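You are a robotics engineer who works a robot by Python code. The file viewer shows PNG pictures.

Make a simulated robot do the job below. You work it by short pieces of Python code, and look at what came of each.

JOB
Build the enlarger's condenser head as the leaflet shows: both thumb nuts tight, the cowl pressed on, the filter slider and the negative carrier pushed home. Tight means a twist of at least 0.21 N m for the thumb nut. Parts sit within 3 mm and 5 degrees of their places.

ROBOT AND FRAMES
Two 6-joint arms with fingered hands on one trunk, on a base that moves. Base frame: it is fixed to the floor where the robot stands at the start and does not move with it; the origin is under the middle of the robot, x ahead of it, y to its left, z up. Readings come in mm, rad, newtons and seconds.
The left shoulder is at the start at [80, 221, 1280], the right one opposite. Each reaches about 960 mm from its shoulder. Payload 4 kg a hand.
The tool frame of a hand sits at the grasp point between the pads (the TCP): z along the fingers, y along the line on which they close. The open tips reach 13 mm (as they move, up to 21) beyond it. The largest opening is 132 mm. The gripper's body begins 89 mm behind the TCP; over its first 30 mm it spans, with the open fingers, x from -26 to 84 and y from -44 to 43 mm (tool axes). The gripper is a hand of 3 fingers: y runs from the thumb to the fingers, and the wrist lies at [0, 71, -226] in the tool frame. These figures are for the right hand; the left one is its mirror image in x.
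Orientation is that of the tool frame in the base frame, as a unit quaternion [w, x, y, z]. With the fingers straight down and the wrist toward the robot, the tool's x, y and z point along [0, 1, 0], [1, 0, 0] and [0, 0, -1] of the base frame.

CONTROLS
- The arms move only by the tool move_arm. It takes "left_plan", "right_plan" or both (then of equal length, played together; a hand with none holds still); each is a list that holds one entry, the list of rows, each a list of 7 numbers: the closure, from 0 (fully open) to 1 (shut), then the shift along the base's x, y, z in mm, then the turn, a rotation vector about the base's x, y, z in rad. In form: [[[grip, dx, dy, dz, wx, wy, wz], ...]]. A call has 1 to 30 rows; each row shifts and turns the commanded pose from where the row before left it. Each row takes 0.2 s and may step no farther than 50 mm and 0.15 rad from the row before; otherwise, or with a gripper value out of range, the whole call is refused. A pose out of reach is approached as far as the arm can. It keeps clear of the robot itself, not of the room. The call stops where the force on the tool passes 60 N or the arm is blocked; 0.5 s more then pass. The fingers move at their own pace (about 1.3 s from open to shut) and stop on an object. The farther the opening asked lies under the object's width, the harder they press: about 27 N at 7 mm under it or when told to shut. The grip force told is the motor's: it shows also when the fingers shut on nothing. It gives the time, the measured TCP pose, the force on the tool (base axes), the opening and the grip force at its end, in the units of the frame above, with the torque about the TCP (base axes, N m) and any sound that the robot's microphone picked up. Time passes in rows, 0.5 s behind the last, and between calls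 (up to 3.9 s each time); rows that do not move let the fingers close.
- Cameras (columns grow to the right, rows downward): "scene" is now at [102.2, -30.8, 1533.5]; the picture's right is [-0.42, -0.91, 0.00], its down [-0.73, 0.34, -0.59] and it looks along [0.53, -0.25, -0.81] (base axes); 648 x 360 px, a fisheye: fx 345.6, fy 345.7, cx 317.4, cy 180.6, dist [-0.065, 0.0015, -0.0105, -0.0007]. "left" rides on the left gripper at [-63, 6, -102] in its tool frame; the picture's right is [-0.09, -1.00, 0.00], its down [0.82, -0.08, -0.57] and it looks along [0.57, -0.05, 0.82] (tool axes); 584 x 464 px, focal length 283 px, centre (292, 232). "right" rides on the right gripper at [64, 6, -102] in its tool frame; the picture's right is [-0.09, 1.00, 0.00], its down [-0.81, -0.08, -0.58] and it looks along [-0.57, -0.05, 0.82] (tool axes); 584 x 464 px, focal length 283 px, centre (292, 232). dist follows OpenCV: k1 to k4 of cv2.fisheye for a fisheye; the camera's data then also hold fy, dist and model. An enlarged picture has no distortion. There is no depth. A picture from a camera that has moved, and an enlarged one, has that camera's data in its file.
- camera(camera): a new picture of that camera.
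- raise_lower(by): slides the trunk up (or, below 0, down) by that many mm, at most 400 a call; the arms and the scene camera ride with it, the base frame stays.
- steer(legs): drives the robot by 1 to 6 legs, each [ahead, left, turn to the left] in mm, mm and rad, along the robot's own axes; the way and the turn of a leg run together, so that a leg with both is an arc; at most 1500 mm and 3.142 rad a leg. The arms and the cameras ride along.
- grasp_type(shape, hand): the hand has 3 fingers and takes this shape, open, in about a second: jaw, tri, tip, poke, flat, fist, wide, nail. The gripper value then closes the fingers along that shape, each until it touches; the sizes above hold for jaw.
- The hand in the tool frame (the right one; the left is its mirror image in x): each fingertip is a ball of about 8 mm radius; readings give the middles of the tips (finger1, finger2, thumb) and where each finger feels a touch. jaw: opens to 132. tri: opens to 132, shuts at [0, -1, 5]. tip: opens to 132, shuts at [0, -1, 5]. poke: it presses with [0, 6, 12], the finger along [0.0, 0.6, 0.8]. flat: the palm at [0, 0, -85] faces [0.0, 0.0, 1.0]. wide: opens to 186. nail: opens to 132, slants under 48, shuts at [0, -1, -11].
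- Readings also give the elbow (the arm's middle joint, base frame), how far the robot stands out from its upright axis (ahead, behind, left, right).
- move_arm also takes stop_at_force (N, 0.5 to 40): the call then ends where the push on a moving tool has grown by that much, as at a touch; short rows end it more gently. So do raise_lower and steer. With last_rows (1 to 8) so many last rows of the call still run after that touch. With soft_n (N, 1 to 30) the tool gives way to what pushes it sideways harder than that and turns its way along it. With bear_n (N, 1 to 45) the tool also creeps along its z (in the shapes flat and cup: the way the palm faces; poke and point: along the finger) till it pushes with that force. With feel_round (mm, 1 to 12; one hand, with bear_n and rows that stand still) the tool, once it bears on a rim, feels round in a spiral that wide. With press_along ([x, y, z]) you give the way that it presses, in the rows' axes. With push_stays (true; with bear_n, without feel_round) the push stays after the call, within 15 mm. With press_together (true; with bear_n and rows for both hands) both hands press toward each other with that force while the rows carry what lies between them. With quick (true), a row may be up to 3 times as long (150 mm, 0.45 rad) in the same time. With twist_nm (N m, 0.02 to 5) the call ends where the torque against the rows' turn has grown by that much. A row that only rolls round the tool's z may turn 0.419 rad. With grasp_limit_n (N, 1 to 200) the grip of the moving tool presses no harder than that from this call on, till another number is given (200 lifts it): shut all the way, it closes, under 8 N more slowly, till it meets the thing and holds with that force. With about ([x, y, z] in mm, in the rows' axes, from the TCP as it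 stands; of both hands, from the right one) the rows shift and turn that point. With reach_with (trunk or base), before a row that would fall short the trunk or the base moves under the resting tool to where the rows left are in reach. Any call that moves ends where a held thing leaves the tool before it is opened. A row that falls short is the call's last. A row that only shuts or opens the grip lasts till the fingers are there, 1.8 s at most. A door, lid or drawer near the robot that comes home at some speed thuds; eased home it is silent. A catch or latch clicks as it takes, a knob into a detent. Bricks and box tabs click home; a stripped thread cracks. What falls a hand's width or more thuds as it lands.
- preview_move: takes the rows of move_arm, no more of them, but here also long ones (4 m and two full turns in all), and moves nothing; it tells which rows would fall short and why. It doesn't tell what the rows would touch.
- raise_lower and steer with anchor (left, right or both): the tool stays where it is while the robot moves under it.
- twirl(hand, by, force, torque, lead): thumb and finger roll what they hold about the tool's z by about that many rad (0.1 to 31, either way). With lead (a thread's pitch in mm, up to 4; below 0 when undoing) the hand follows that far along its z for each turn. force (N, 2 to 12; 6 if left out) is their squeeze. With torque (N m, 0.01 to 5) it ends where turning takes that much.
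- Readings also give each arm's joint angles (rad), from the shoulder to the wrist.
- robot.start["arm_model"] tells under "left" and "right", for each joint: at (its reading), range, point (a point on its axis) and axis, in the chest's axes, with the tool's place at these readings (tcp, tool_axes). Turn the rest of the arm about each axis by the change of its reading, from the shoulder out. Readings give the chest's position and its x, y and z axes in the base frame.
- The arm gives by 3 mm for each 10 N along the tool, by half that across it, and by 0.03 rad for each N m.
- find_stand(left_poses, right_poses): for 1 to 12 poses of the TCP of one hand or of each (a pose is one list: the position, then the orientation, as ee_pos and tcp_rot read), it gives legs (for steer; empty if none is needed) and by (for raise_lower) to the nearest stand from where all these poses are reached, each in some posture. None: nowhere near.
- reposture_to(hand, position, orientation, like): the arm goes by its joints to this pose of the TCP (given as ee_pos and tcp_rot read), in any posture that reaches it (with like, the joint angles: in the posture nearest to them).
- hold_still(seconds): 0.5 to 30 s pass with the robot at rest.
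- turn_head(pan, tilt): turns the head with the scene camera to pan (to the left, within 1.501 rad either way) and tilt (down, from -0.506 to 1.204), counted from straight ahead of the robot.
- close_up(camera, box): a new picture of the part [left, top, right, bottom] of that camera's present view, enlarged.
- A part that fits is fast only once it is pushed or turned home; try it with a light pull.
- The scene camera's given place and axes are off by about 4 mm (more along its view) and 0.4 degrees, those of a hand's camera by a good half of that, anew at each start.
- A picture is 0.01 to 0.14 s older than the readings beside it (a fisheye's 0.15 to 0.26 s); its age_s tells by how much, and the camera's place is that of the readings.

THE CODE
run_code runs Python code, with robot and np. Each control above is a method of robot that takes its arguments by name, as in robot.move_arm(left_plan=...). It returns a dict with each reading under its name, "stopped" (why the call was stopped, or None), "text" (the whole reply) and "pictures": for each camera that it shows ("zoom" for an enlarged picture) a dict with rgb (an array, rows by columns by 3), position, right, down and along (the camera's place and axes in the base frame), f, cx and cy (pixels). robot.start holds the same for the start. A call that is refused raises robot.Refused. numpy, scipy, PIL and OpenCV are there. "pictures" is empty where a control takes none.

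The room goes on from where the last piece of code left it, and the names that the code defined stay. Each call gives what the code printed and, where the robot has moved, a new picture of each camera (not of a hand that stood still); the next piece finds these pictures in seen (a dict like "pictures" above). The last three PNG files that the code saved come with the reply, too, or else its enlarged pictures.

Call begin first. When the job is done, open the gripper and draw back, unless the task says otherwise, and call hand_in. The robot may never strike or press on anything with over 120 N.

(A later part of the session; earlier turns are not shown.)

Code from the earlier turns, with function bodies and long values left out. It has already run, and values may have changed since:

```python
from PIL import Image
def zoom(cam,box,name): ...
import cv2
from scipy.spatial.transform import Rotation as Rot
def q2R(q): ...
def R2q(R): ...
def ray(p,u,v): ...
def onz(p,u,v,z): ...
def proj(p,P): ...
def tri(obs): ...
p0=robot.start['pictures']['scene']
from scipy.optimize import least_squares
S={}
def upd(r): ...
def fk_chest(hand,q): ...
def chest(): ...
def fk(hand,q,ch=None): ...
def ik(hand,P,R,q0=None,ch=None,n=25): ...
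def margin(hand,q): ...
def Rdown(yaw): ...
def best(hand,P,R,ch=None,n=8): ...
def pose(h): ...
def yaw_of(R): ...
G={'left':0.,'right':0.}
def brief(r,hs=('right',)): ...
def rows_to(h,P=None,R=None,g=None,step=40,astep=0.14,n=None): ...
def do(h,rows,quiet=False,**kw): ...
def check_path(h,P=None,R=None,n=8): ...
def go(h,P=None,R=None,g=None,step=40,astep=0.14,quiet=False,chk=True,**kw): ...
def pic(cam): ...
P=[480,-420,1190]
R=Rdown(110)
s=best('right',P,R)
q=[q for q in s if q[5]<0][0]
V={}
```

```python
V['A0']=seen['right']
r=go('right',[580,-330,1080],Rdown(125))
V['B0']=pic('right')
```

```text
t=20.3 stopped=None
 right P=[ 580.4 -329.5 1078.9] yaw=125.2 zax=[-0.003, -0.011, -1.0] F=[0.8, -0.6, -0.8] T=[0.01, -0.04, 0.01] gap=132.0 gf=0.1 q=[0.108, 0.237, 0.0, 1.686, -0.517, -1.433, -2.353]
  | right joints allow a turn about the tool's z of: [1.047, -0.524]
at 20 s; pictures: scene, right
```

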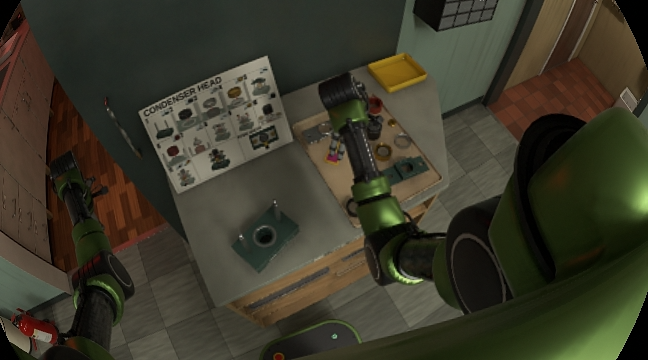

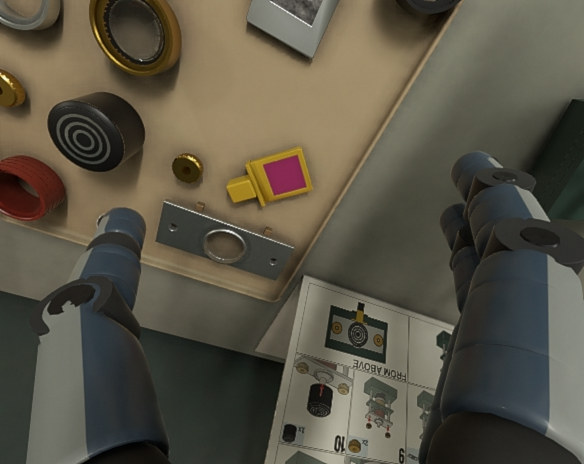

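```python
V['B1']=zoom('right',[145,130,325,290],'a.png')
V['B2']=zoom('right',[0,0,200,200],'b.png')
V['B3']=zoom('right',[270,290,440,464],'c.png')
```

```text
at 20 s; pictures: a.png, b.png, c.png
```

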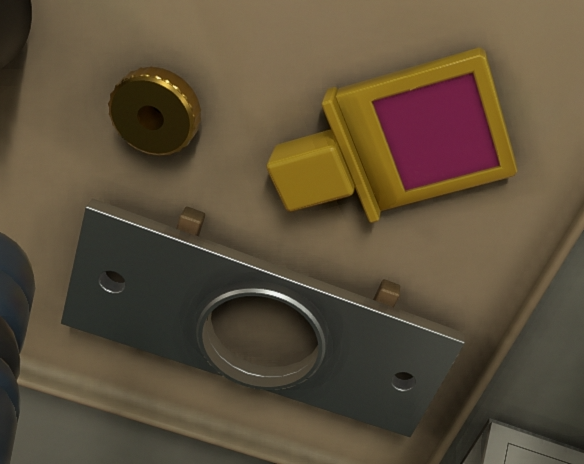

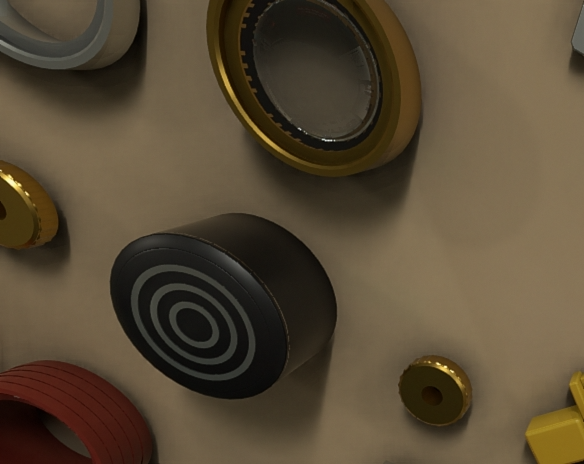

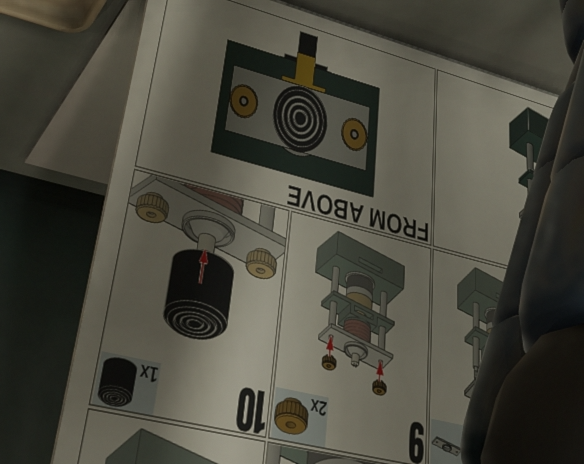

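```python
def T(name,*obs):
    X,e=tri([(V[k],u,v) for k,u,v in obs]); print(name,X,e); return X
T('plate holeA',('A3',333,362),('B1',112,282))
T('plate holeB',('A3',518,384),('B1',404,381))
T('plate c1',('A3',314,323),('B1',86,207))
T('plate c2',('A3',550,351),('B1',464,342))
T('plate c3',('A3',306,391),('B1',61,322))
T('plate c4',('A3',532,417),('B1',411,436))
T('nut1',('A3',346,268),('B1',150,118))
T('cowl',('A3',204,270),('B2',194,324))
T('filter w1',('A3',524,200),('B1',474,73))
T('filter w2',('A3',549,246),('B1',500,166))
T('filter w3',('A3',494,271),('B1',405,190))
T('filter w4',('A3',468,225),('B1',372,101))
T('support',('A3',372,313),('B1',193,215))
print(check_path('right',[420,-100,1190],Rdown(135)))
r=go('right',[520,-300,1190],Rdown(130),quiet=True)
r=go('right',[430,-90,1190],Rdown(140))
```

```text
plate holeA [ 740.81 -390.95  924.22] [0.11 0.11]
plate holeB [ 723.12 -274.63  931.43] [0.14 0.14]
plate c1 [ 714.6  -408.59  922.55] [0.34 0.34]
plate c2 [ 703.32 -258.22  917.23] [0.04 0.04]
plate c3 [ 768.91 -402.77  924.95] [0.12 0.12]
plate c4 [ 727.25 -267.6   954.97] [0.14 0.14]
nut1 [ 669.   -398.85  924.2 ] [0.47 0.47]
cowl [ 668.26 -474.54  954.13] [0.09 0.09]
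filter w1 [ 604.86 -311.63  915.23] [0.12 0.12]
filter w2 [ 629.6  -286.76  915.52] [0.53 0.53]
filter w3 [ 657.63 -310.4   910.21] [0.35 0.35]
filter w4 [ 632.84 -335.51  908.08] [0.72 0.72]
support [ 704.86 -374.6   913.39] [0.05 0.05]
(True, np.float64(0.014167949594265039), array([-0.53,  0.06,  0.  ,  2.27, -0.75, -1.99, -2.26]))
t=23.5 stopped=None
 right P=[ 429.2  -90.5 1191.5] yaw=140.2 zax=[0.004, -0.005, -1.0] F=[0.2, -0.5, -0.1] T=[0.01, 0.03, -0.04] gap=132.0 gf=0.0 q=[-0.545, 0.079, 0.0, 2.255, -0.721, -1.953, -2.311]
  | right joints allow a turn about the tool's z of: [0.0, -0.873]
at 24 s; pictures: scene, right
```

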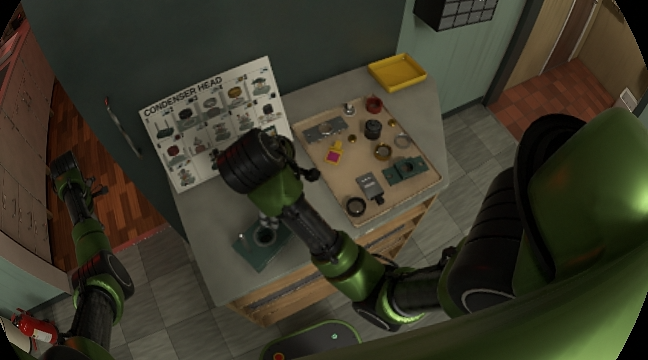

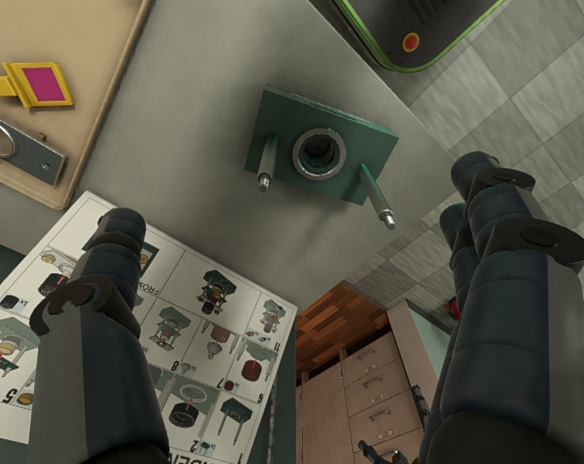

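```python
V['C0']=pic('right')
V['C1']=zoom('right',[230,70,410,240],'a.png')
V['C2']=zoom('right',[140,250,300,400],'b.png')
r=go('right',[540,-130,1170],Rdown(155))
V['D0']=pic('right')
```

```text
t=24.7 stopped=None
 right P=[ 540.8 -128.5 1171. ] yaw=154.9 zax=[-0.006, 0.001, -1.0] F=[-0.2, -0.2, -1.6] T=[0.01, 0.03, 0.01] gap=132.0 gf=0.0 q=[-0.3, 0.211, 0.0, 2.011, -0.445, -1.658, -2.574]
  | right joints allow a turn about the tool's z of: [0.698, -0.349]
at 25 s; pictures: scene, right, a.png, b.png
```

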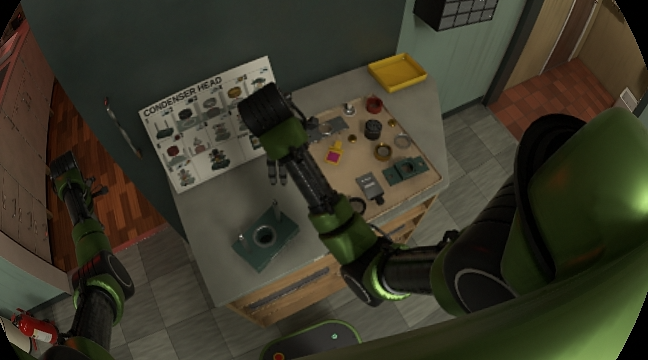

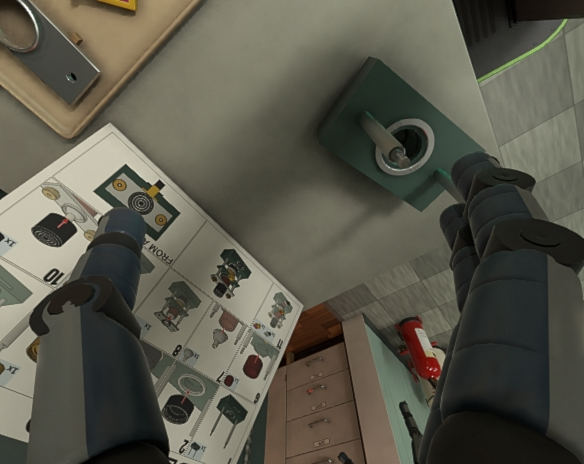

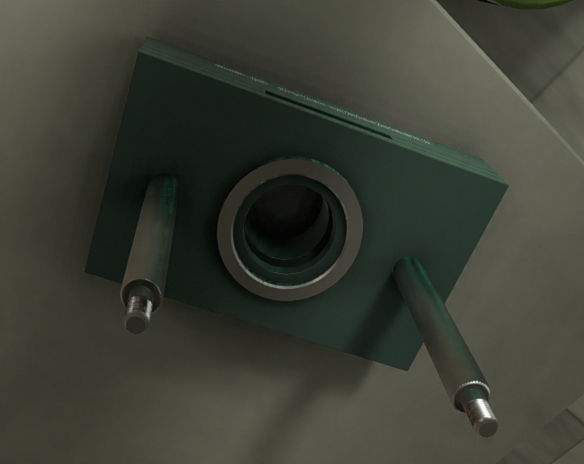

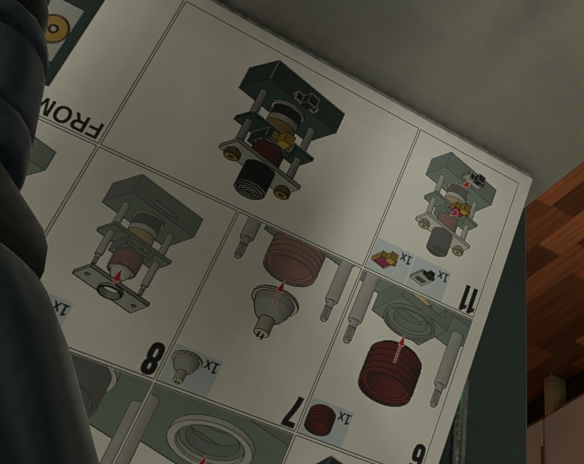

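```python
V['D1']=zoom('right',[305,50,485,220],'a.png')
z=zoom('right',[195,235,300,345],'b.png'); Image.fromarray(z['rgb'][::-1,::-1]).save('b.png')
z=zoom('right',[140,280,250,390],'c.png'); Image.fromarray(z['rgb'][::-1,::-1]).save('c.png')
```

```text
at 25 s; pictures: a.png, b.png, c.png
```

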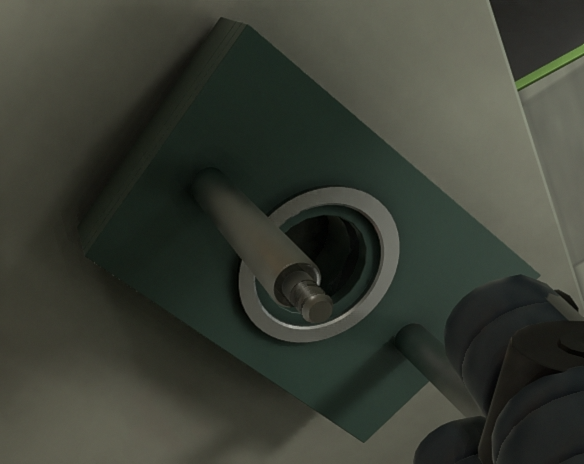

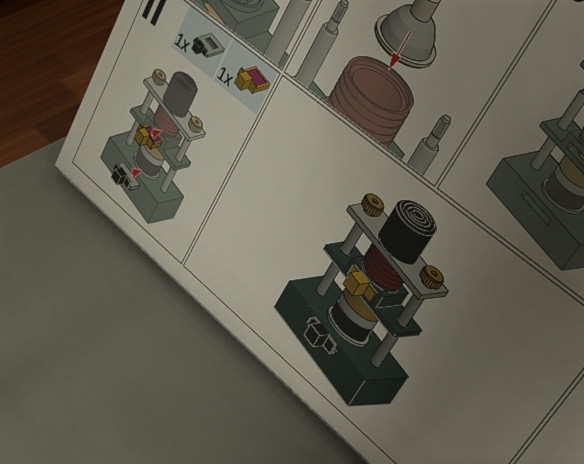

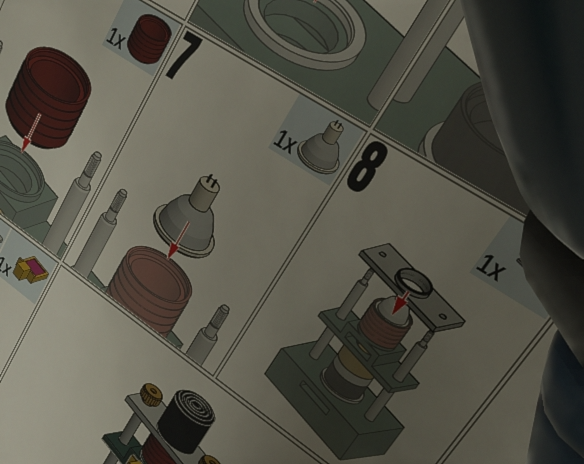

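```python
c1=T('c1',('C1',139,52),('D1',248,25))
c2=T('c2',('C1',508,186),('D1',541,275))
c3=T('c3',('C1',409,371),('D1',365,443))
c4=T('c4',('C1',85,271),('D1',87,257))
T('c1 bottom',('C1',147,38),('D1',222,17))
pa=T('postR top',('C1',137,324),('D1',320,312))
print(np.linalg.norm(c1-c2),np.linalg.norm(c2-c3),np.linalg.norm(c3-c4),np.linalg.norm(c4-c1),(c1+c2+c3+c4)/4)
print(np.degrees(np.arctan2(*(c2-c1)[1::-1])),np.degrees(np.arctan2(*(c3-c4)[1::-1])))
print('postL',onz(V['C1'],487,428,pa[2]))
```

```text
c1 [ 443.05 -121.52  949.53] [0.57 0.57]
c2 [367.91  28.09 951.79] [0.85 0.85]
c3 [455.49  73.76 950.5 ] [0.6 0.6]
c4 [530.94 -77.05 950.3 ] [0.03 0.03]
c1 bottom [ 443.15 -121.49  908.89] [0.86 0.86]
postR top [ 475.9   -77.53 1083.88] [0.22 0.22]
167.43796762754008 98.7856571759406 168.64175199903687 98.50910364493625 [449.35 -24.18 950.53]
116.6674450652965 116.57902723272223
postL [ 422.99   29.02 1083.88]
at 25 s; pictures: none, as the robot has not moved
```

```python
BC=np.array([449.4,-24.2]); BA=116.6
CAM={}
for h in ('left','right'):
    p=pic(h); upd(robot.hold_still(seconds=0.5)); P,R=pose(h)
    Rc_=np.stack([p['right'],p['down'],p['along']],1)
    CAM[h]=(R.T@(p['position']-P),R.T@Rc_)
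    print(h,CAM[h][0],np.round(CAM[h][1],4).tolist())
def look_pose(h,C,Tg,roll,uv=(292,170)):
    # tool pose so that camera at C sees Tg at pixel uv; roll (deg) about the view ray
    t,Rtc=CAM[h]; C=np.array(C,float); d=np.array(Tg,float)-C; d/=np.linalg.norm(d)
    r=np.cross(d,[0,0,1.]); r/=np.linalg.norm(r); dn=np.cross(d,r)
    M=Rot.from_rotvec(d*np.radians(roll)).as_matrix()@np.stack([r,dn,d],1)
    e=np.array([(uv[0]-292)/283,(uv[1]-232)/283,1.]); e/=np.linalg.norm(e)
    ax=np.cross(e,[0,0,1.]); A=Rot.from_rotvec(ax/ (np.linalg.norm(ax)+1e-12)*np.arccos(e[2])).as_matrix()
    Rc_=M@A; R=Rc_@Rtc.T
    return C-R@t,R
for az in (70,90,140):
  C=np.r_[BC+270*np.array([np.cos(np.radians(az)),np.sin(np.radians(az))]),1080]
  for roll in (0,90,180,270):
    P,R=look_pose('left',C,np.r_[BC,1010],roll)
    s=best('left',P,R,n=6)
    print(az,roll,P,R[:,2],[(str(q),round(float(margin('left',q)),2)) for q in s])
```

```text
left [ -63.11    6.22 -103.06] [[-0.093, 0.8153, 0.5715], [-0.9957, -0.0755, -0.0544], [-0.0012, -0.5741, 0.8188]]
right [  64.51    6.92 -101.3 ] [[-0.0914, -0.8147, -0.5726], [0.9958, -0.0754, -0.0517], [-0.0012, -0.5749, 0.8182]]
70 0 [ 503.59  125.27 1031.82] [-0.34 -0.93  0.14] []
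70 90 [ 519.83  114.4  1049.8 ] [-0.67 -0.71 -0.23] [('[ 0.07  0.69  0.    0.56 -2.72  1.74  0.71]', 0.14)]
70 180 [ 500.75  116.28 1068.17] [-0.27 -0.75 -0.6 ] [('[ 0.22  0.12  0.    1.52 -2.02  1.41 -0.35]', 0.6), ('[ 0.22  0.12  0.    1.52  1.12 -1.41  2.79]', 0.21)]
70 270 [ 484.51  127.15 1050.2 ] [ 0.06 -0.97 -0.23] []
90 0 [ 449.2   134.79 1031.82] [ 0.   -0.99  0.14] []
90 90 [ 468.17  130.13 1049.8 ] [-0.39 -0.89 -0.23] [('[ 0.2   0.28  0.    1.23 -2.61  1.87  1.03]', 0.14), ('[ 0.2   0.28  0.    1.23  0.54 -1.87 -2.11]', 0.14)]
90 180 [ 449.6   125.37 1068.17] [-0.  -0.8 -0.6] [('[ 0.29 -0.19  0.    1.86 -2.09  1.17 -0.2 ]', 0.71), ('[ 0.29 -0.19  0.    1.85  1.05 -1.17  2.94]', 0.06)]
90 270 [ 430.63  130.03 1050.2 ] [ 0.39 -0.89 -0.23] [('[ 0.45 -0.1   0.    1.28 -1.21  1.89 -2.07]', 0.11), ('[ 0.45 -0.1   0.    1.28  1.94 -1.89  1.07]', 0.11)]
140 0 [ 327.47   77.84 1031.82] [ 0.76 -0.64  0.14] [('[ 0.43 -0.46  0.    1.45 -1.67  1.8   2.39]', 0.2), ('[ 0.43 -0.46  0.    1.45  1.47 -1.81 -0.75]', 0.2)]
140 90 [ 343.24   89.38 1049.8 ] [ 0.44 -0.87 -0.23] [('[ 0.28 -0.53  0.    2.02  0.64 -1.4  -1.47]', 0.55), ('[ 0.28 -0.53  0.    2.02 -2.5   1.4   1.67]', 0.36)]
140 180 [ 334.96   72.1  1068.17] [ 0.61 -0.51 -0.6 ] [('[-0.89 -0.74  0.    2.2   2.01  0.98  2.48]', 0.37), ('[-0.89 -0.74  0.    2.2  -1.13 -0.98 -0.66]', 0.37)]
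140 270 [ 319.19   60.55 1050.2 ] [ 0.93 -0.28 -0.23] [('[-1.36 -0.62  0.    1.62  0.83  1.35  2.17]', 0.51), ('[-1.36 -0.62  0.    1.62 -2.31 -1.35 -0.98]', 0.51)]
at 26 s; pictures: scene
```

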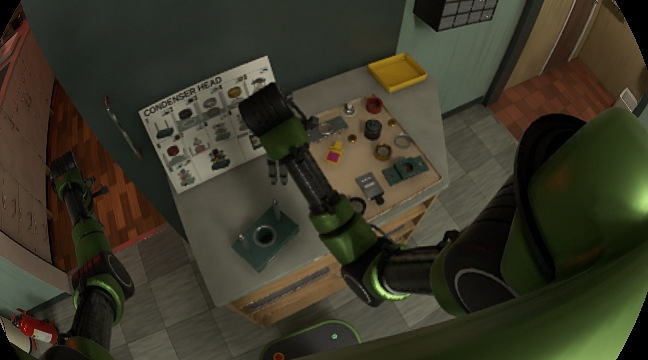

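```python
az=85
C=np.r_[BC+340*np.array([np.cos(np.radians(az)),np.sin(np.radians(az))]),1085]
PL,RL=look_pose('left',C,np.r_[BC,1030],180,uv=(292,190))
s=best('left',PL+[0,60,60],RL);print(PL,RL[:,2],s)
q=s[0]; print(fk('left',q)[2])
try:
    r=upd(robot.reposture_to(hand='left',position=(PL+[0,60,60]).tolist(),orientation=R2q(RL),like=q.tolist())); brief(r,('left',))
    r=go('left',PL,RL)
except robot.Refused as e: print('refused',e)
```

```text
[ 468.72  194.26 1076.18] [-0.07 -0.81 -0.58] [array([ 0.59,  0.07,  0.  ,  1.77, -1.99,  1.6 , -0.21]), array([ 0.59,  0.07,  0.  ,  1.77,  1.15, -1.6 ,  2.93])]
[[  80.09  221.38 1682.81]
 [  80.11  221.29 1579.21]
 [  86.67  225.57 1466.94]
 [ 133.37  256.81 1207.81]
 [ 229.28  321.38 1200.56]
 [ 415.17  446.58 1262.82]
 [ 455.71  396.87 1234.82]]
t=31.2 stopped=None
 left P=[ 467.9  255.1 1136.5] yaw=172.1 zax=[-0.067, -0.81, -0.583] F=[0.8, -0.4, 0.6] T=[0.02, 0.0, 0.01] gap=132.1 gf=0.0 q=[0.597, 0.063, 0.0, 1.782, -1.99, 1.595, -0.206]
t=32.4 stopped=None
 left P=[ 470.3  192.7 1075.3] yaw=171.6 zax=[-0.076, -0.809, -0.583] F=[0.1, -0.4, 0.6] T=[0.01, -0.02, 0.0] gap=132.1 gf=0.0 q=[0.456, -0.024, 0.0, 1.703, -2.007, 1.41, -0.302]
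  | left joints allow a turn about the tool's z of: [1.222, -1.396]
at 32 s; pictures: scene, left
```

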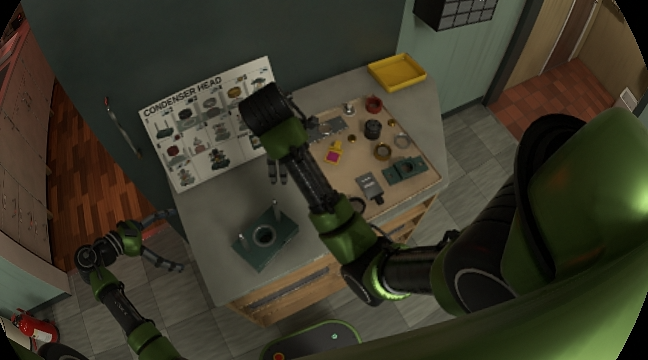

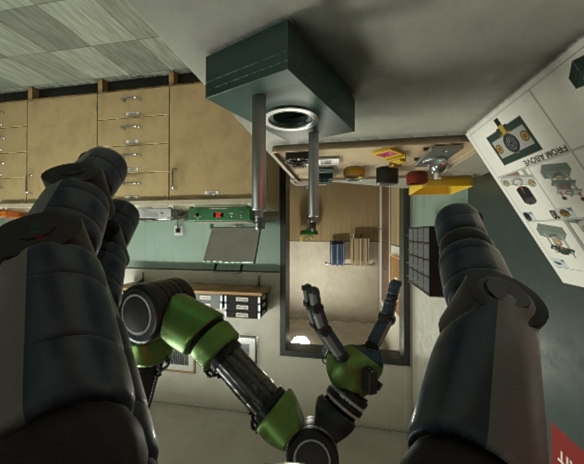

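```python
def flip(z):
    H,W=z['rgb'].shape[:2]; z=dict(z); z['rgb']=np.ascontiguousarray(z['rgb'][::-1,::-1]); z['right']=-np.array(z['right']); z['down']=-np.array(z['down']); z['cx']=W-1-z['cx']; z['cy']=H-1-z['cy']; return z
def zat(cam,P,half,name=None,fl=None,gain=1.0):
    p=pic(cam); H,W=p['rgb'].shape[:2]; u,v=proj(p,P)[0]
    hp=half*p['f']/max(50,np.dot(np.array(P)-p['position'],p['along'])); hx=hp*(W/H if cam!='scene' else 1)
    hp=min(hp,H/2);hx=min(hx,W/2)
    u=np.clip(u,hx,W-hx);v=np.clip(v,hp,H-hp)
    z=robot.close_up(camera=cam,box=[int(u-hx),int(v-hp),int(u+hx),int(v+hp)])['pictures']['zoom']
    if (fl is None and z['down'][2]>0) or fl: z=flip(z)
    if name: save(z,name,gain)
    return z
def bright(im,gain):
    return im if gain==1 else (255*np.clip(im/255.*gain,0,1)**0.8).astype(np.uint8)
def save(z,name,gain=1.0): Image.fromarray(bright(z['rgb'],gain)).save(name)
for g in (0.3,0.45,0.6):
    r=do('right',[[g,0,0,0,0,0,0]],quiet=True); print(g,S['right_finger_gap'],S['right_fingertips'])
P,R=pose('right')
V['H1']=zat('left',P+[0,0,90],140,'a.png')
V['E1']=zat('left',np.r_[BC,1000],110,'b.png')
```

```text
0.3 94.8 [[11.3, 54.1, 5.6], [-12.1, 54.4, 6.8], [0.4, -54.7, 5.2]]
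0.45 71.0 [[12.0, 42.8, 4.8], [-12.5, 43.1, 4.9], [0.0, -44.9, 4.0]]
0.6 52.8 [[11.6, 34.4, 5.4], [-11.9, 33.8, 5.3], [0.0, -35.9, 3.9]]
at 37 s; pictures: scene, right, a.png, b.png
```

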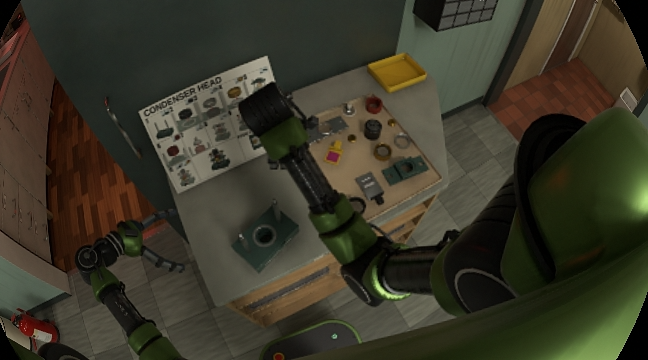

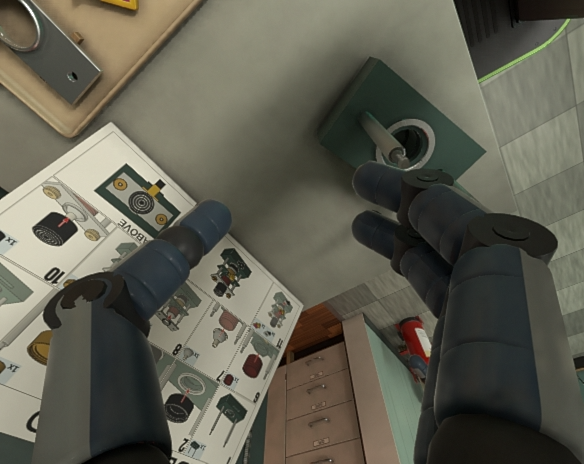

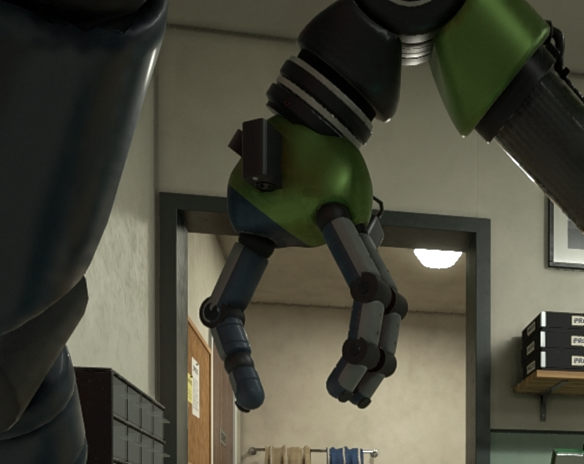

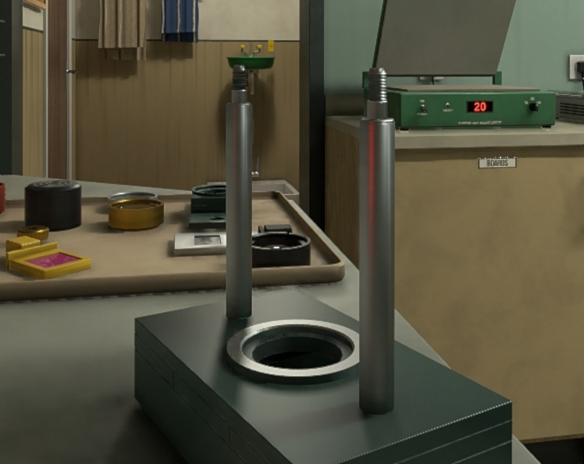

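```python
def on_plane(p,u,v,P0,n):
    o,d=ray(p,u,v); return o+d*np.dot(np.array(P0)-o,n)/np.dot(d,n)
P,R=pose('right')
for nm,u,v,x in [('thumb knuckle',200,312,0),('thumb tip',250,397,0),('thumb base',256,243,0),('f knuckle out',391,292,-12),('f dist out',381,360,-12),('f tip',337,385,-12),('f base',333,216,-12),('body L',228,195,0),('body R',373,195,0),('body bottom',305,247,0),('box',262,188,-45),('box',262,188,-60),('cam?',378,225,64)]:
    X=on_plane(V['H1'],u,v,P+x*R[:,0],R[:,0]); print(nm,R.T@(X-P))
print('cam px',proj(V['H1'],P+R@CAM['right'][0]))
T('postR top',('C1',137,324),('D1',320,312),('E1',240,67))
T('postL top',('C1',487,428),('E1',377,69))
T('c4',('C1',85,271),('D1',87,257),('E1',135,319))
T('c2',('C1',508,186),('D1',541,275),('E1',512,403))
```

```text
thumb knuckle [  0.   -66.23 -46.72]
thumb tip [  0.   -28.84   9.35]
thumb base [  0.   -24.11 -84.77]
f knuckle out [-12.    72.57 -40.6 ]
f dist out [-12.    66.4   -3.52]
f tip [-12.    38.66   8.56]
f base [-12.    36.3  -87.73]
body L [   0.    -44.61 -117.28]
body R [  -0.     55.64 -101.82]
body bottom [ -0.    10.48 -77.83]
box [-45.    11.78 -92.99]
box [-60.    22.26 -84.76]
cam? [  64.     27.5  -113.56]
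cam px [[351.19 247.53]]
postR top [ 474.99  -75.43 1078.26] [3.28 0.69 3.31]
postL top [ 422.18   34.2  1077.7 ] [1.99 1.99]
c4 [531.16 -75.31 942.91] [2.78 0.75 3.07]
c2 [365.3   33.58 942.31] [2.46 1.64 1.08]
at 37 s; pictures: none, as the robot has not moved
```

```python
def tilt(R,ax,deg): # about tool axis
    return R@Rot.from_rotvec(np.eye(3)[ax]*np.radians(deg)).as_matrix()
CV=[]
def grab(cam):
    upd(robot.hold_still(seconds=0.6)); p=pic(cam); p=dict(p); p['cam']=cam; CV.append(p); return p
do('right',[[0,0,0,0,0,0,0]],quiet=True)
cands=[([540,-200,1130],tilt(Rdown(130),1,20)),([520,-300,1100],tilt(Rdown(100),1,0)),([560,-420,1080],tilt(Rdown(70),1,15)),([580,-520,1080],tilt(Rdown(60),0,-10)),([600,-560,1080],tilt(Rdown(130),1,0)),([600,-480,1080],tilt(Rdown(130),1,30)),([500,-400,1060],tilt(tilt(Rdown(110),0,-20),1,-10)),([480,-300,1100],tilt(Rdown(130),1,-15))]
grab('right')
for P,R in cands:
    ok,m,q=check_path('right',P,R); print(P,R[:,2],ok,round(m,2),q)
    if ok and m>0.03:
        r=go('right',P,R,quiet=True); grab('right')
ims=[cv2.resize(p['rgb'],(389,309)) for p in CV]
while len(ims)%3: ims.append(ims[0]*0)
Image.fromarray(np.vstack([np.hstack(ims[i:i+3]) for i in range(0,len(ims),3)])).save('a.png')
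```

```text
[540, -200, 1130] [-0.26 -0.22 -0.94] True 0.18 [-0.26  0.34  0.    1.64 -0.8  -1.83 -2.42]
[520, -300, 1100] [ 0.  0. -1.] True 0.18 [ 0.02  0.17  0.    1.83 -0.7  -1.78 -2.  ]
[560, -420, 1080] [-0.24  0.09 -0.97] True 0.07 [ 0.26  0.58  0.    1.14 -0.73 -1.93 -1.78]
[580, -520, 1080] [ 0.09  0.15 -0.98] True 0.09 [ 0.49  0.59  0.    1.17 -0.53 -1.75 -1.63]
[600, -560, 1080] [ 0.  0. -1.] True 0.22 [ 0.54  0.49  0.    1.3  -0.24 -1.13 -2.78]
[600, -480, 1080] [-0.38 -0.32 -0.87] True 0.25 [ 0.23  0.56  0.    1.1  -0.79 -1.34 -2.64]
[500, -400, 1060] [ 0.05  0.38 -0.93] True 0.38 [ 0.48  0.17  0.    1.74 -0.14 -1.55 -2.33]
[480, -300, 1100] [ 0.2   0.17 -0.97] True 0.42 [ 0.2  -0.12  0.    2.14 -0.26 -1.33 -2.4 ]
at 57 s; pictures: scene, right, a.png
```

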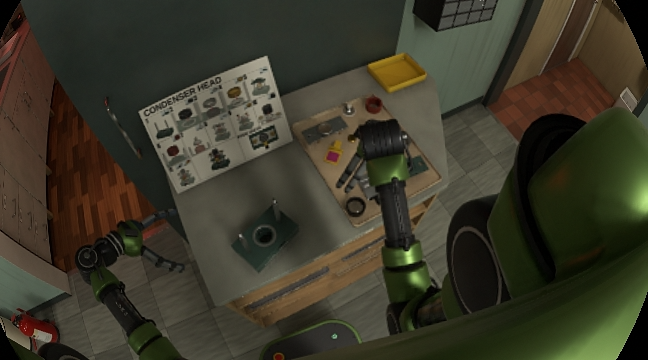

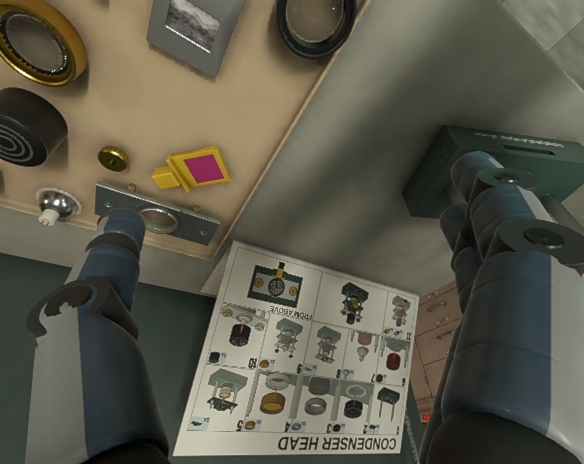

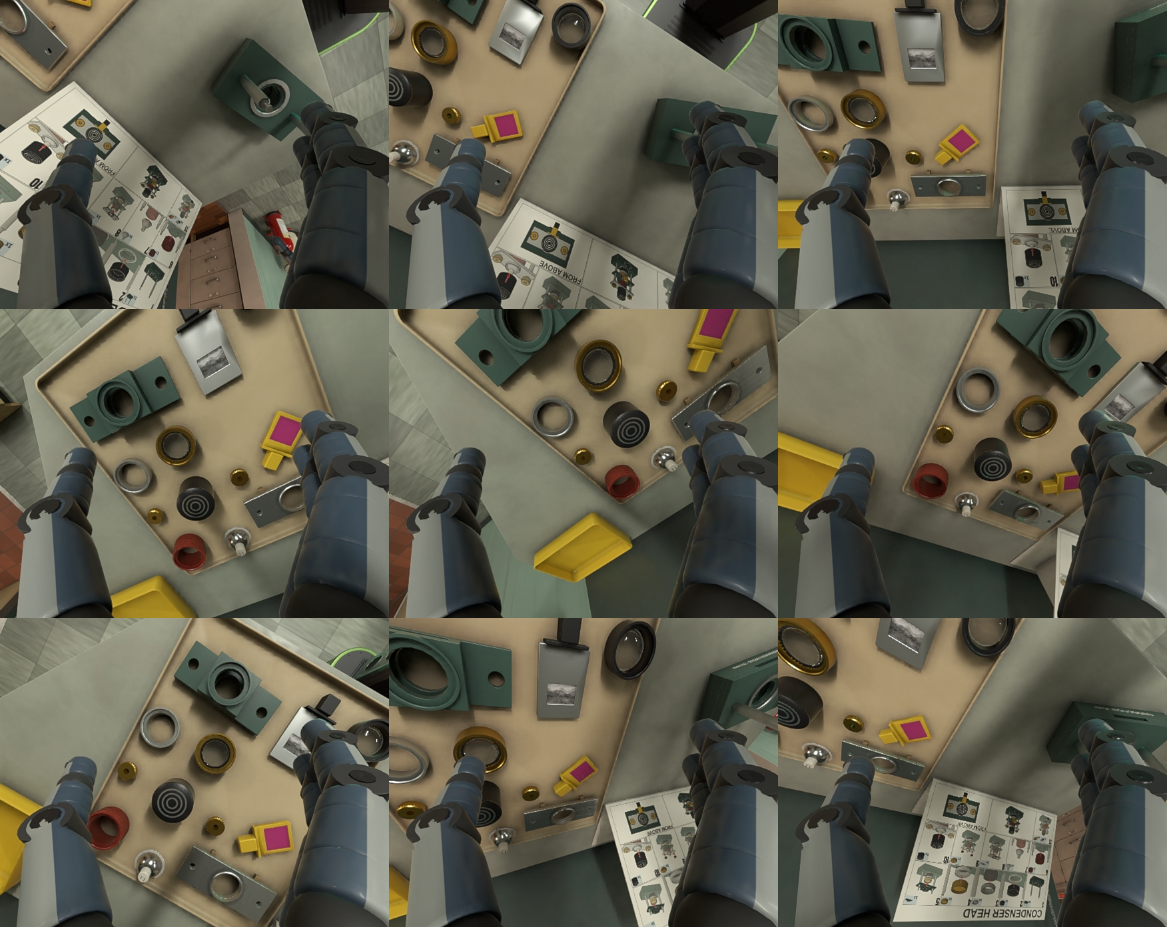

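```python
for k in ('A0','B0','C0','D0'):
    p=dict(V[k]);p['cam']='right';CV.append(p)
def rect(p,C,ex,ey,half,res):
    hx,hy=(half,half) if np.isscalar(half) else half
    a=np.arange(-hx,hx+1e-6,res); b=np.arange(-hy,hy+1e-6,res); A,B=np.meshgrid(a,b)
    X=np.array(C)+A[...,None]*np.array(ex)+B[...,None]*np.array(ey)
    uv=proj(p,X.reshape(-1,3)).reshape(A.shape+(2,)).astype(np.float32)-0.5
    return cv2.remap(p['rgb'],uv[...,0],uv[...,1],cv2.INTER_CUBIC,borderMode=cv2.BORDER_CONSTANT),uv
def topview(p,C,half,res):
    # image: right = -y, down = -x
    return rect(p,C,[0,-1,0],[-1,0,0],half,res)[0]
def gridded(im,C,half,res,step=50):
    im=im.copy(); hx,hy=(half,half) if np.isscalar(half) else half
    for y in np.arange(np.ceil((C[1]-hx)/step)*step,C[1]+hx,step):
        u=int(round((C[1]-y+hx)/res)); cv2.line(im,(u,0),(u,im.shape[0]),(0,255,255),1); cv2.putText(im,'%d'%y,(u+2,12),0,0.4,(255,255,0),1)
    for x in np.arange(np.ceil((C[0]-hy)/step)*step,C[0]+hy,step):
        v=int(round((C[0]-x+hy)/res)); cv2.line(im,(0,v),(im.shape[1],v),(0,255,255),1); cv2.putText(im,'%d'%x,(2,v-2),0,0.4,(255,255,0),1)
    return im
C=[600,-420,915]
Image.fromarray(gridded(topview(V['A0'],C,220,0.5),C,220,0.5)).save('a.png')
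Image.fromarray(gridded(topview(CV[6],C,220,0.5),C,220,0.5)).save('b.png')
```

```text
at 57 s; pictures: a.png, b.png
```

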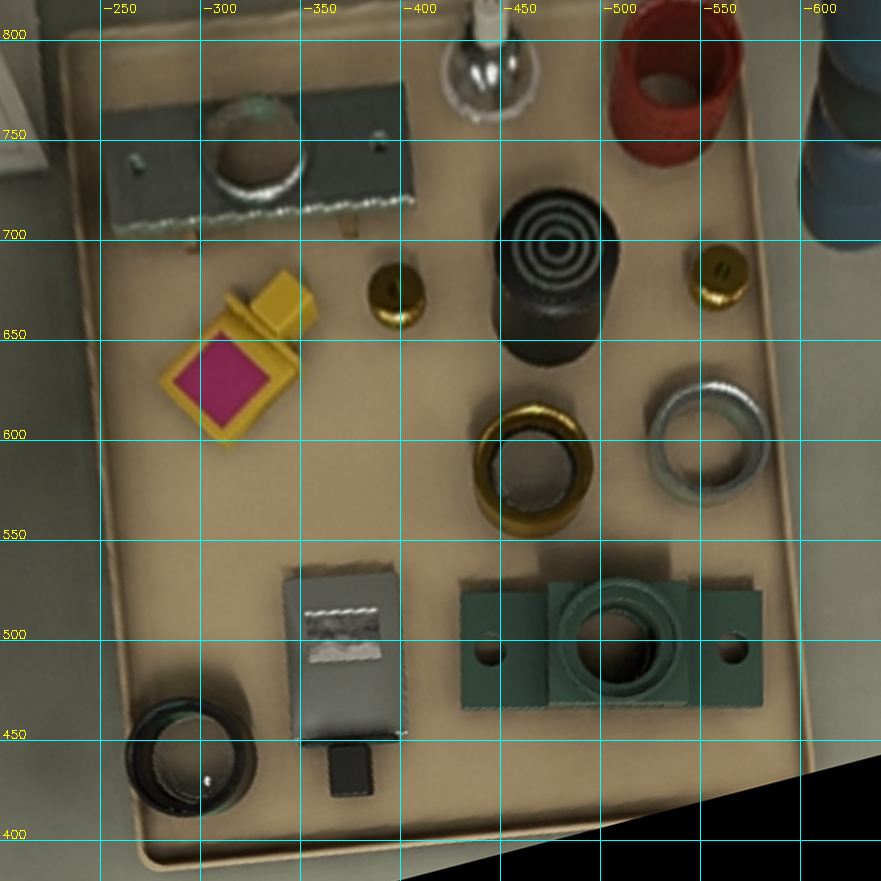

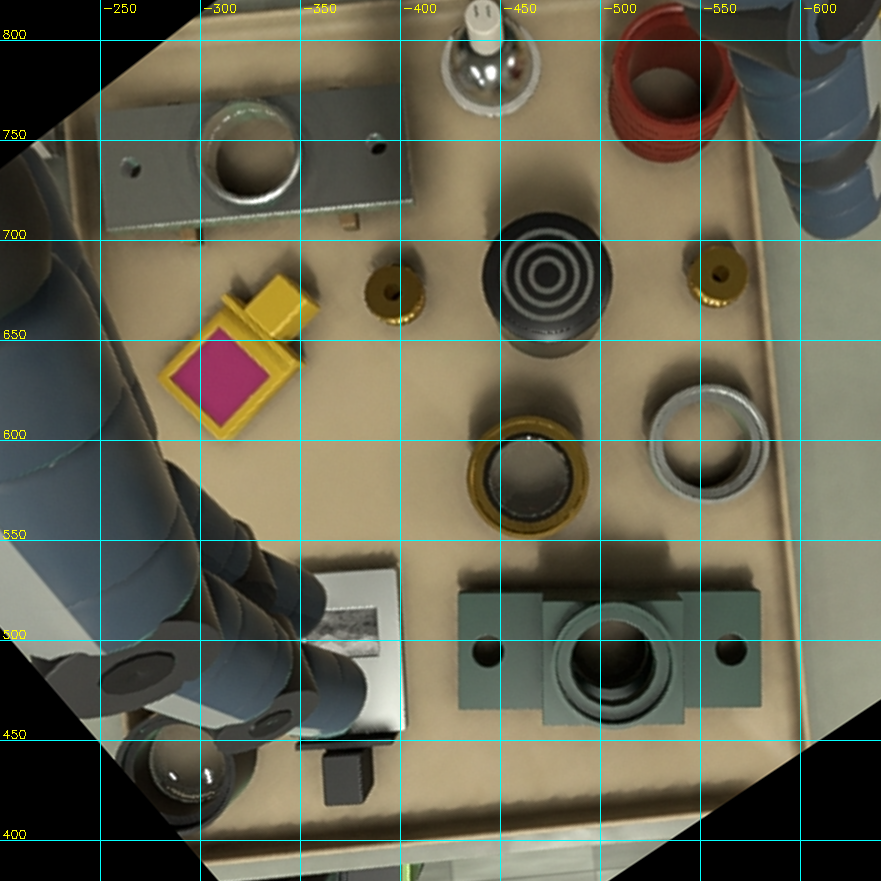

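```python
fmask={'right':np.zeros((464,584),np.uint8),'left':np.zeros((464,584),np.uint8)}
cv2.fillPoly(fmask['right'],[np.array([[95,203],[150,203],[148,300],[160,380],[175,464],[22,464],[24,310],[70,270]]),np.array([[447,150],[490,146],[540,175],[584,230],[584,464],[415,464],[448,310],[436,205]])],1)
fmask['left']=fmask['right'][:,::-1].copy()
def corr(p,x):
    q=dict(p); Rc_=np.stack([p['right'],p['down'],p['along']],1)
    q['position']=np.array(p['position'])+Rc_@x[:3]; Rn=Rc_@Rot.from_rotvec(x[3:6]).as_matrix()
    q['right'],q['down'],q['along']=Rn[:,0],Rn[:,1],Rn[:,2]; return q
def patch(p,C,ex,ey,half,res):
    if np.dot(np.array(C)-p['position'],p['along'])<40: return None
    im,uv=rect(p,C,ex,ey,half,res); H,W=p['rgb'].shape[:2]
    if uv[...,0].min()<0 or uv[...,1].min()<0 or uv[...,0].max()>W-1 or uv[...,1].max()>H-1: return None
    if p.get('cam') in fmask and abs(p['f']-283)<2 and fmask[p['cam']][uv[...,1].astype(int),uv[...,0].astype(int)].mean()>0.01: return None
    return cv2.GaussianBlur(cv2.cvtColor(im,cv2.COLOR_RGB2GRAY).astype(np.float32),(0,0),1.5)
def match(views,pt,sr=7,res=0.4,thr=0.8):
    C,ex,ey,half=pt; n=np.cross(ex,ey); sc=[]
    for i,p in enumerate(views):
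        d=np.array(C)-p['position'];L=np.linalg.norm(d)
        if patch(p,C,ex,ey,half+2,1.) is not None: sc.append((abs(d@n)/L/L*p['f'],i))
    if len(sc)<2: return []
    sc.sort(reverse=True); i0=sc[0][1]; t=patch(views[i0],C,ex,ey,half,res); out=[(i0,proj(views[i0],C)[0])]
    for s,i in sc[1:]:
        if s<0.35: continue
        im=cv2.GaussianBlur(cv2.cvtColor(rect(views[i],C,ex,ey,half+sr,res)[0],cv2.COLOR_RGB2GRAY).astype(np.float32),(0,0),1.5)
        m=cv2.matchTemplate(im,t,cv2.TM_CCOEFF_NORMED); b,a=np.unravel_index(m.argmax(),m.shape)
        if m.max()<thr or min(a,b)<1 or a>m.shape[1]-2 or b>m.shape[0]-2: continue
        da=0.5*(m[b,a-1]-m[b,a+1])/(m[b,a-1]-2*m[b,a]+m[b,a+1]); db=0.5*(m[b-1,a]-m[b+1,a])/(m[b-1,a]-2*m[b,a]+m[b+1,a])
        X=np.array(C)+((a+da)*res-sr)*np.array(ex)+((b+db)*res-sr)*np.array(ey)
        out.append((i,proj(views[i],X)[0]))
    return out if len(out)>1 else []
EX,EY=np.array([0,-1.,0]),np.array([-1.,0,0])
pts=[[np.array(c,float),EX,EY,h] for c,h in [((631,-310,913),18),((504,-371,913),18),((668,-474,954),18),((495,-444,915),10),((496,-566,915),10),((738,-388,924),8),((727,-268,924),8),((669,-398,924),8),((678,-557,924),8),((467,-431,915),6),((468,-580,915),6),((525,-431,915),6),((525,-580,915),6),((533,-397,912),6),((532,-344,912),6)]]
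# leaflet plane
Lb1=T('leaf c',('B0',303,276),('D0',110,124),('C0',86,190),('A0',361,276))
Lb2=T('leaf d',('D0',303,307),('C0',298,305))
Lt=tri([(CV[8],401,456),(p0,91,76)])[0]; print(Lt)
lx=(Lb1-Lb2)/np.linalg.norm(Lb1-Lb2); ly=Lt-Lb2; ly-=lx*(ly@lx); print(np.linalg.norm(ly)); ly/=np.linalg.norm(ly)
for a in np.linspace(40,370,7):
    for b in (45,95,145,195): pts.append([Lb2+a*lx+b*ly,lx,-ly,20])
def BA(views,pts,x0=None,sr=7,cams=('right',)):
    x0=x0 or {c:np.zeros(6) for c in cams}
    vs=[corr(p,x0[p['cam']]) for p in views]
    obs=[(j,i,uv) for j,pt in enumerate(pts) for i,uv in match(vs,pt,sr)]
    js=sorted(set(o[0] for o in obs)); nv=len(views); nc=len(cams)
    byv={i:([js.index(j) for j,ii,uv in obs if ii==i],np.array([uv for j,ii,uv in obs if ii==i])) for i in range(nv)}
    sg=np.array([.3]*3+[.0015]*3); sm=np.array([2.5]*3+[.005]*3)
    def res(x,raw=False):
        X=x[6*nc+6*nv:].reshape(-1,3); o=[]
        for i,p in enumerate(views):
            if not byv[i][0]: continue
            k=cams.index(p['cam']); q=corr(p,x[6*k:6*k+6]*sm+x[6*nc+6*i:6*nc+6*i+6]*sg)
            o.append(((proj(q,X[byv[i][0]])-byv[i][1])*283/p['f']).ravel()/0.25)
        o=np.concatenate(o)
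        return o if raw else np.r_[o,x[:6*nc+6*nv]]
    x=np.r_[np.concatenate([x0[c]/sm for c in cams]),np.zeros(6*nv),np.concatenate([pts[j][0] for j in js])]
    s=least_squares(res,x,loss='soft_l1',max_nfev=30)
    X=s.x[6*nc+6*nv:].reshape(-1,3)
    for k,j in enumerate(js): pts[j][0]=X[k]
    cov=np.linalg.inv(s.jac.T@s.jac); sd=np.sqrt(np.diag(cov))
    out={c:s.x[6*k:6*k+6]*sm for k,c in enumerate(cams)}
    print(len(obs),'obs',len(js),'pts; median px',np.median(np.abs(res(s.x,True)))*.25,'per view',[len(byv[i][0]) for i in range(nv)])
    for k,c in enumerate(cams): print(c,out[c][:3],np.degrees(out[c][3:]),'sd',sd[6*k:6*k+3]*2.5,np.degrees(sd[6*k+3:6*k+6]*.005))
    print('view perturb rms',np.sqrt((s.x[6*nc:6*nc+6*nv].reshape(-1,6)**2).mean(0))*sg*[1,1,1,57.3,57.3,57.3])
    return out
CC=BA(CV,pts); CC=BA(CV,pts,CC,4)
for p_ in pts[:15]: print(p_[0])
```

```text
leaf c [ 746.66 -218.4   906.56] [1.79 1.81 0.91 1.77]
leaf d [706.06 201.99 904.22] [3.71 3.71]
[ 847.78  210.62 1169.87]
301.13640486429006
161 obs 39 pts; median px 0.047568570051387954 per view [15, 13, 12, 11, 5, 3, 10, 15, 17, 17, 13, 15, 15]
right [ 0.57 -0.67  1.64] [ 0.05 -0.19  0.19] sd [0.53 0.66 0.76] [0.11 0.08 0.08]
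view perturb rms [0.15 0.13 0.23 0.06 0.06 0.08]
163 obs 39 pts; median px 0.0469151359301863 per view [15, 12, 12, 11, 6, 4, 11, 14, 17, 17, 14, 15, 15]
right [ 0.65 -0.66  1.46] [ 0.05 -0.17  0.18] sd [0.52 0.65 0.75] [0.11 0.08 0.08]
view perturb rms [0.14 0.13 0.23 0.06 0.06 0.07]
[ 631.95 -309.42  914.31]
[ 502.53 -371.48  912.92]
[ 666.35 -474.47  951.17]
[ 493.85 -444.1   915.62]
[ 496.03 -566.63  914.8 ]
[ 739.78 -386.76  916.36]
[ 728.92 -267.72  921.81]
[ 667.77 -397.79  922.06]
[ 677.15 -558.23  920.39]
[ 465.93 -430.28  914.53]
[ 467.88 -580.23  914.93]
[ 526.71 -430.76  906.7 ]
[ 525.24 -580.91  912.78]
[ 534.3  -395.41  907.68]
[ 533.88 -342.43  907.79]
at 57 s; pictures: none, as the robot has not moved
```

```python
grab('left')
LC=Lb2+210*lx+130*ly
for C,Tg,roll in [([460,330,1150],LC+[0,0,-80],180),([420,260,1200],LC,160),([420,200,1250],LC+[-50,0,-80],205),([400,280,1180],np.r_[BC,1000]+[150,0,0],225)]:
    P,R=look_pose('left',C,Tg,roll,uv=(292,190))
    ok,m,q=check_path('left',P,R); print(P,R[:,2],ok,round(m,2),q)
    if ok and m>0.03 and P[2]>1110:
        r=go('left',P,R,quiet=True); grab('left')
ims=[cv2.resize(p['rgb'],(389,309)) for p in CV if p['cam']=='left']
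while len(ims)%3: ims.append(ims[0]*0)
Image.fromarray(np.vstack([np.hstack(ims[i:i+3]) for i in range(0,len(ims),3)])).save('a.png')
CC['left']=np.zeros(6)
CC=BA(CV,pts,CC,12,('right','left')); CC=BA(CV,pts,CC,4,('right','left'))
```

```text
[ 540.5   248.97 1110.03] [ 0.44 -0.45 -0.78] False 1.0 [ 0.31 -0.15  0.    2.03 -2.78  0.95  0.48]
[ 516.48  196.21 1164.41] [ 0.46 -0.52 -0.72] False 0.88 [ 0.25 -0.18  0.    2.16 -2.84  1.16  0.85]
[ 501.47  143.43 1180.68] [ 0.46 -0.07 -0.88] False 0.62 [ 0.17 -0.23  0.    2.18 -2.68  1.02  0.23]
[ 454.95  182.8  1133.36] [ 0.63 -0.38 -0.68] True 0.35 [ 0.24 -0.53  0.    2.22 -1.95  0.55 -0.87]
185 obs 42 pts; median px 0.062040372046300356 per view [16, 14, 12, 11, 6, 3, 10, 15, 19, 19, 14, 14, 16, 0, 16]
right [ 0.85 -1.21  1.66] [-0.04 -0.23  0.19] sd [0.51 0.64 0.7 ] [0.1  0.08 0.08]
left [1.38 2.03 0.83] [-0.21  0.18 -0.04] sd [1.84 2.16 1.63] [0.24 0.19 0.23]
view perturb rms [0.16 0.13 0.24 0.05 0.06 0.09]
187 obs 42 pts; median px 0.057835324732105904 per view [15, 13, 12, 11, 6, 3, 11, 15, 20, 19, 16, 14, 16, 0, 16]
right [ 0.75 -1.08  1.61] [-0.   -0.19  0.19] sd [0.49 0.64 0.7 ] [0.1  0.07 0.07]
left [1.42 1.66 1.13] [-0.25  0.16 -0.03] sd [1.8  2.09 1.64] [0.24 0.19 0.22]
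view perturb rms [0.15 0.13 0.23 0.05 0.06 0.08]
at 61 s; pictures: scene, left, a.png
```

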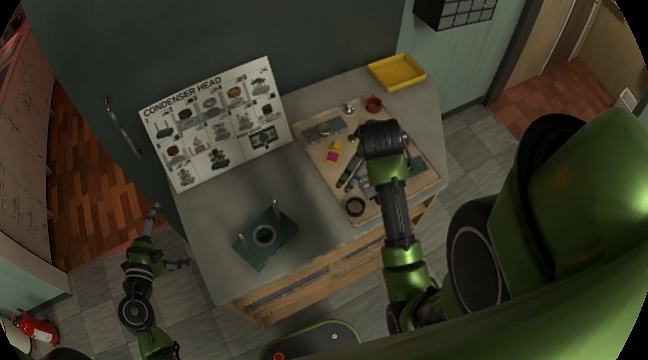

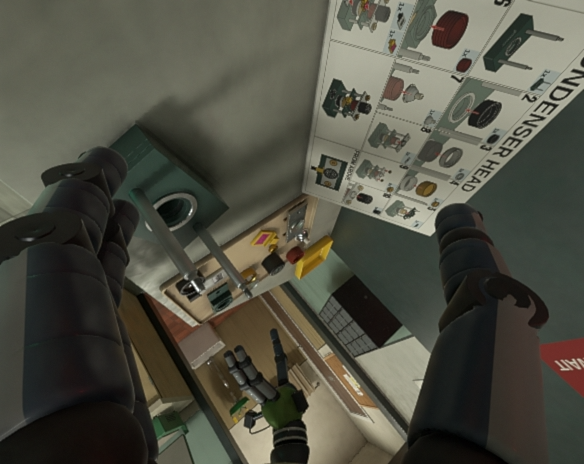

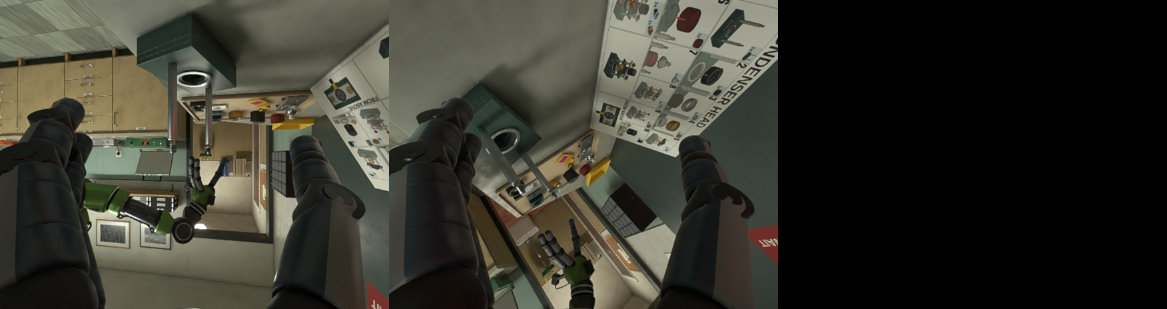

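```python
def flip(z):
    H,W=z['rgb'].shape[:2]; z=dict(z); z['rgb']=np.ascontiguousarray(z['rgb'][::-1,::-1]); z['right']=-np.array(z['right']); z['down']=-np.array(z['down']); z['cx']=W-z['cx']; z['cy']=H-z['cy']; return z
V0=dict(V)
for k in V0:
    if k in('E1','H1'):
        z=dict(V0[k]); z['cx']+=1; z['cy']+=1; V[k]=flip(corr(flip(z),CC['left']))
    else: V[k]=corr(V0[k],CC['right'])
CC['scene']=np.zeros(6)
def cpic(cam):
    p=corr(pic(cam),CC[cam]); p['cam']=cam; return p
def zat(cam,P,half,name=None,fl=None,gain=1.0):
    p=pic(cam); H,W=p['rgb'].shape[:2]; u,v=proj(p,P)[0]
    hp=half*p['f']/max(50,np.dot(np.array(P)-p['position'],p['along'])); hx=hp*(W/H if cam!='scene' else 1)
    hp=min(hp,H/2);hx=min(hx,W/2)
    u=np.clip(u,hx,W-hx);v=np.clip(v,hp,H-hp)
    z=robot.close_up(camera=cam,box=[int(u-hx),int(v-hp),int(u+hx),int(v+hp)])['pictures']['zoom']
    z=corr(z,CC[cam]); z['cam']=cam
    if (fl is None and z['down'][2]>0) or fl: z=flip(z)
    if name: save(z,name,gain)
    return z
T('postR top',('C1',137,324),('D1',320,312))
T('postR top',('C1',137,324),('D1',320,312),('E1',240,67))
T('postL top',('C1',487,428),('E1',377,69))
T('c4',('C1',85,271),('D1',87,257))
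T('c4',('C1',85,271),('D1',87,257),('E1',135,319))
T('c2',('C1',508,186),('D1',541,275))
T('c2',('C1',508,186),('D1',541,275),('E1',512,403))
V['F1']=zat('left',np.r_[BC,1000],90,'a.png',gain=1.5)
```

```text
postR top [ 475.85  -77.35 1082.08] [0.03 0.03]
postR top [ 475.62  -76.94 1080.97] [0.69 0.16 0.75]
postL top [ 422.83   30.16 1080.94] [0.74 0.74]
c4 [530.9  -77.19 948.73] [0.24 0.24]
c4 [531.38 -76.52 946.01] [0.7  0.47 0.42]
c2 [368.44  28.78 949.72] [0.64 0.64]
c2 [367.19  31.33 945.37] [1.31 0.86 0.61]
at 61 s; pictures: a.png
```

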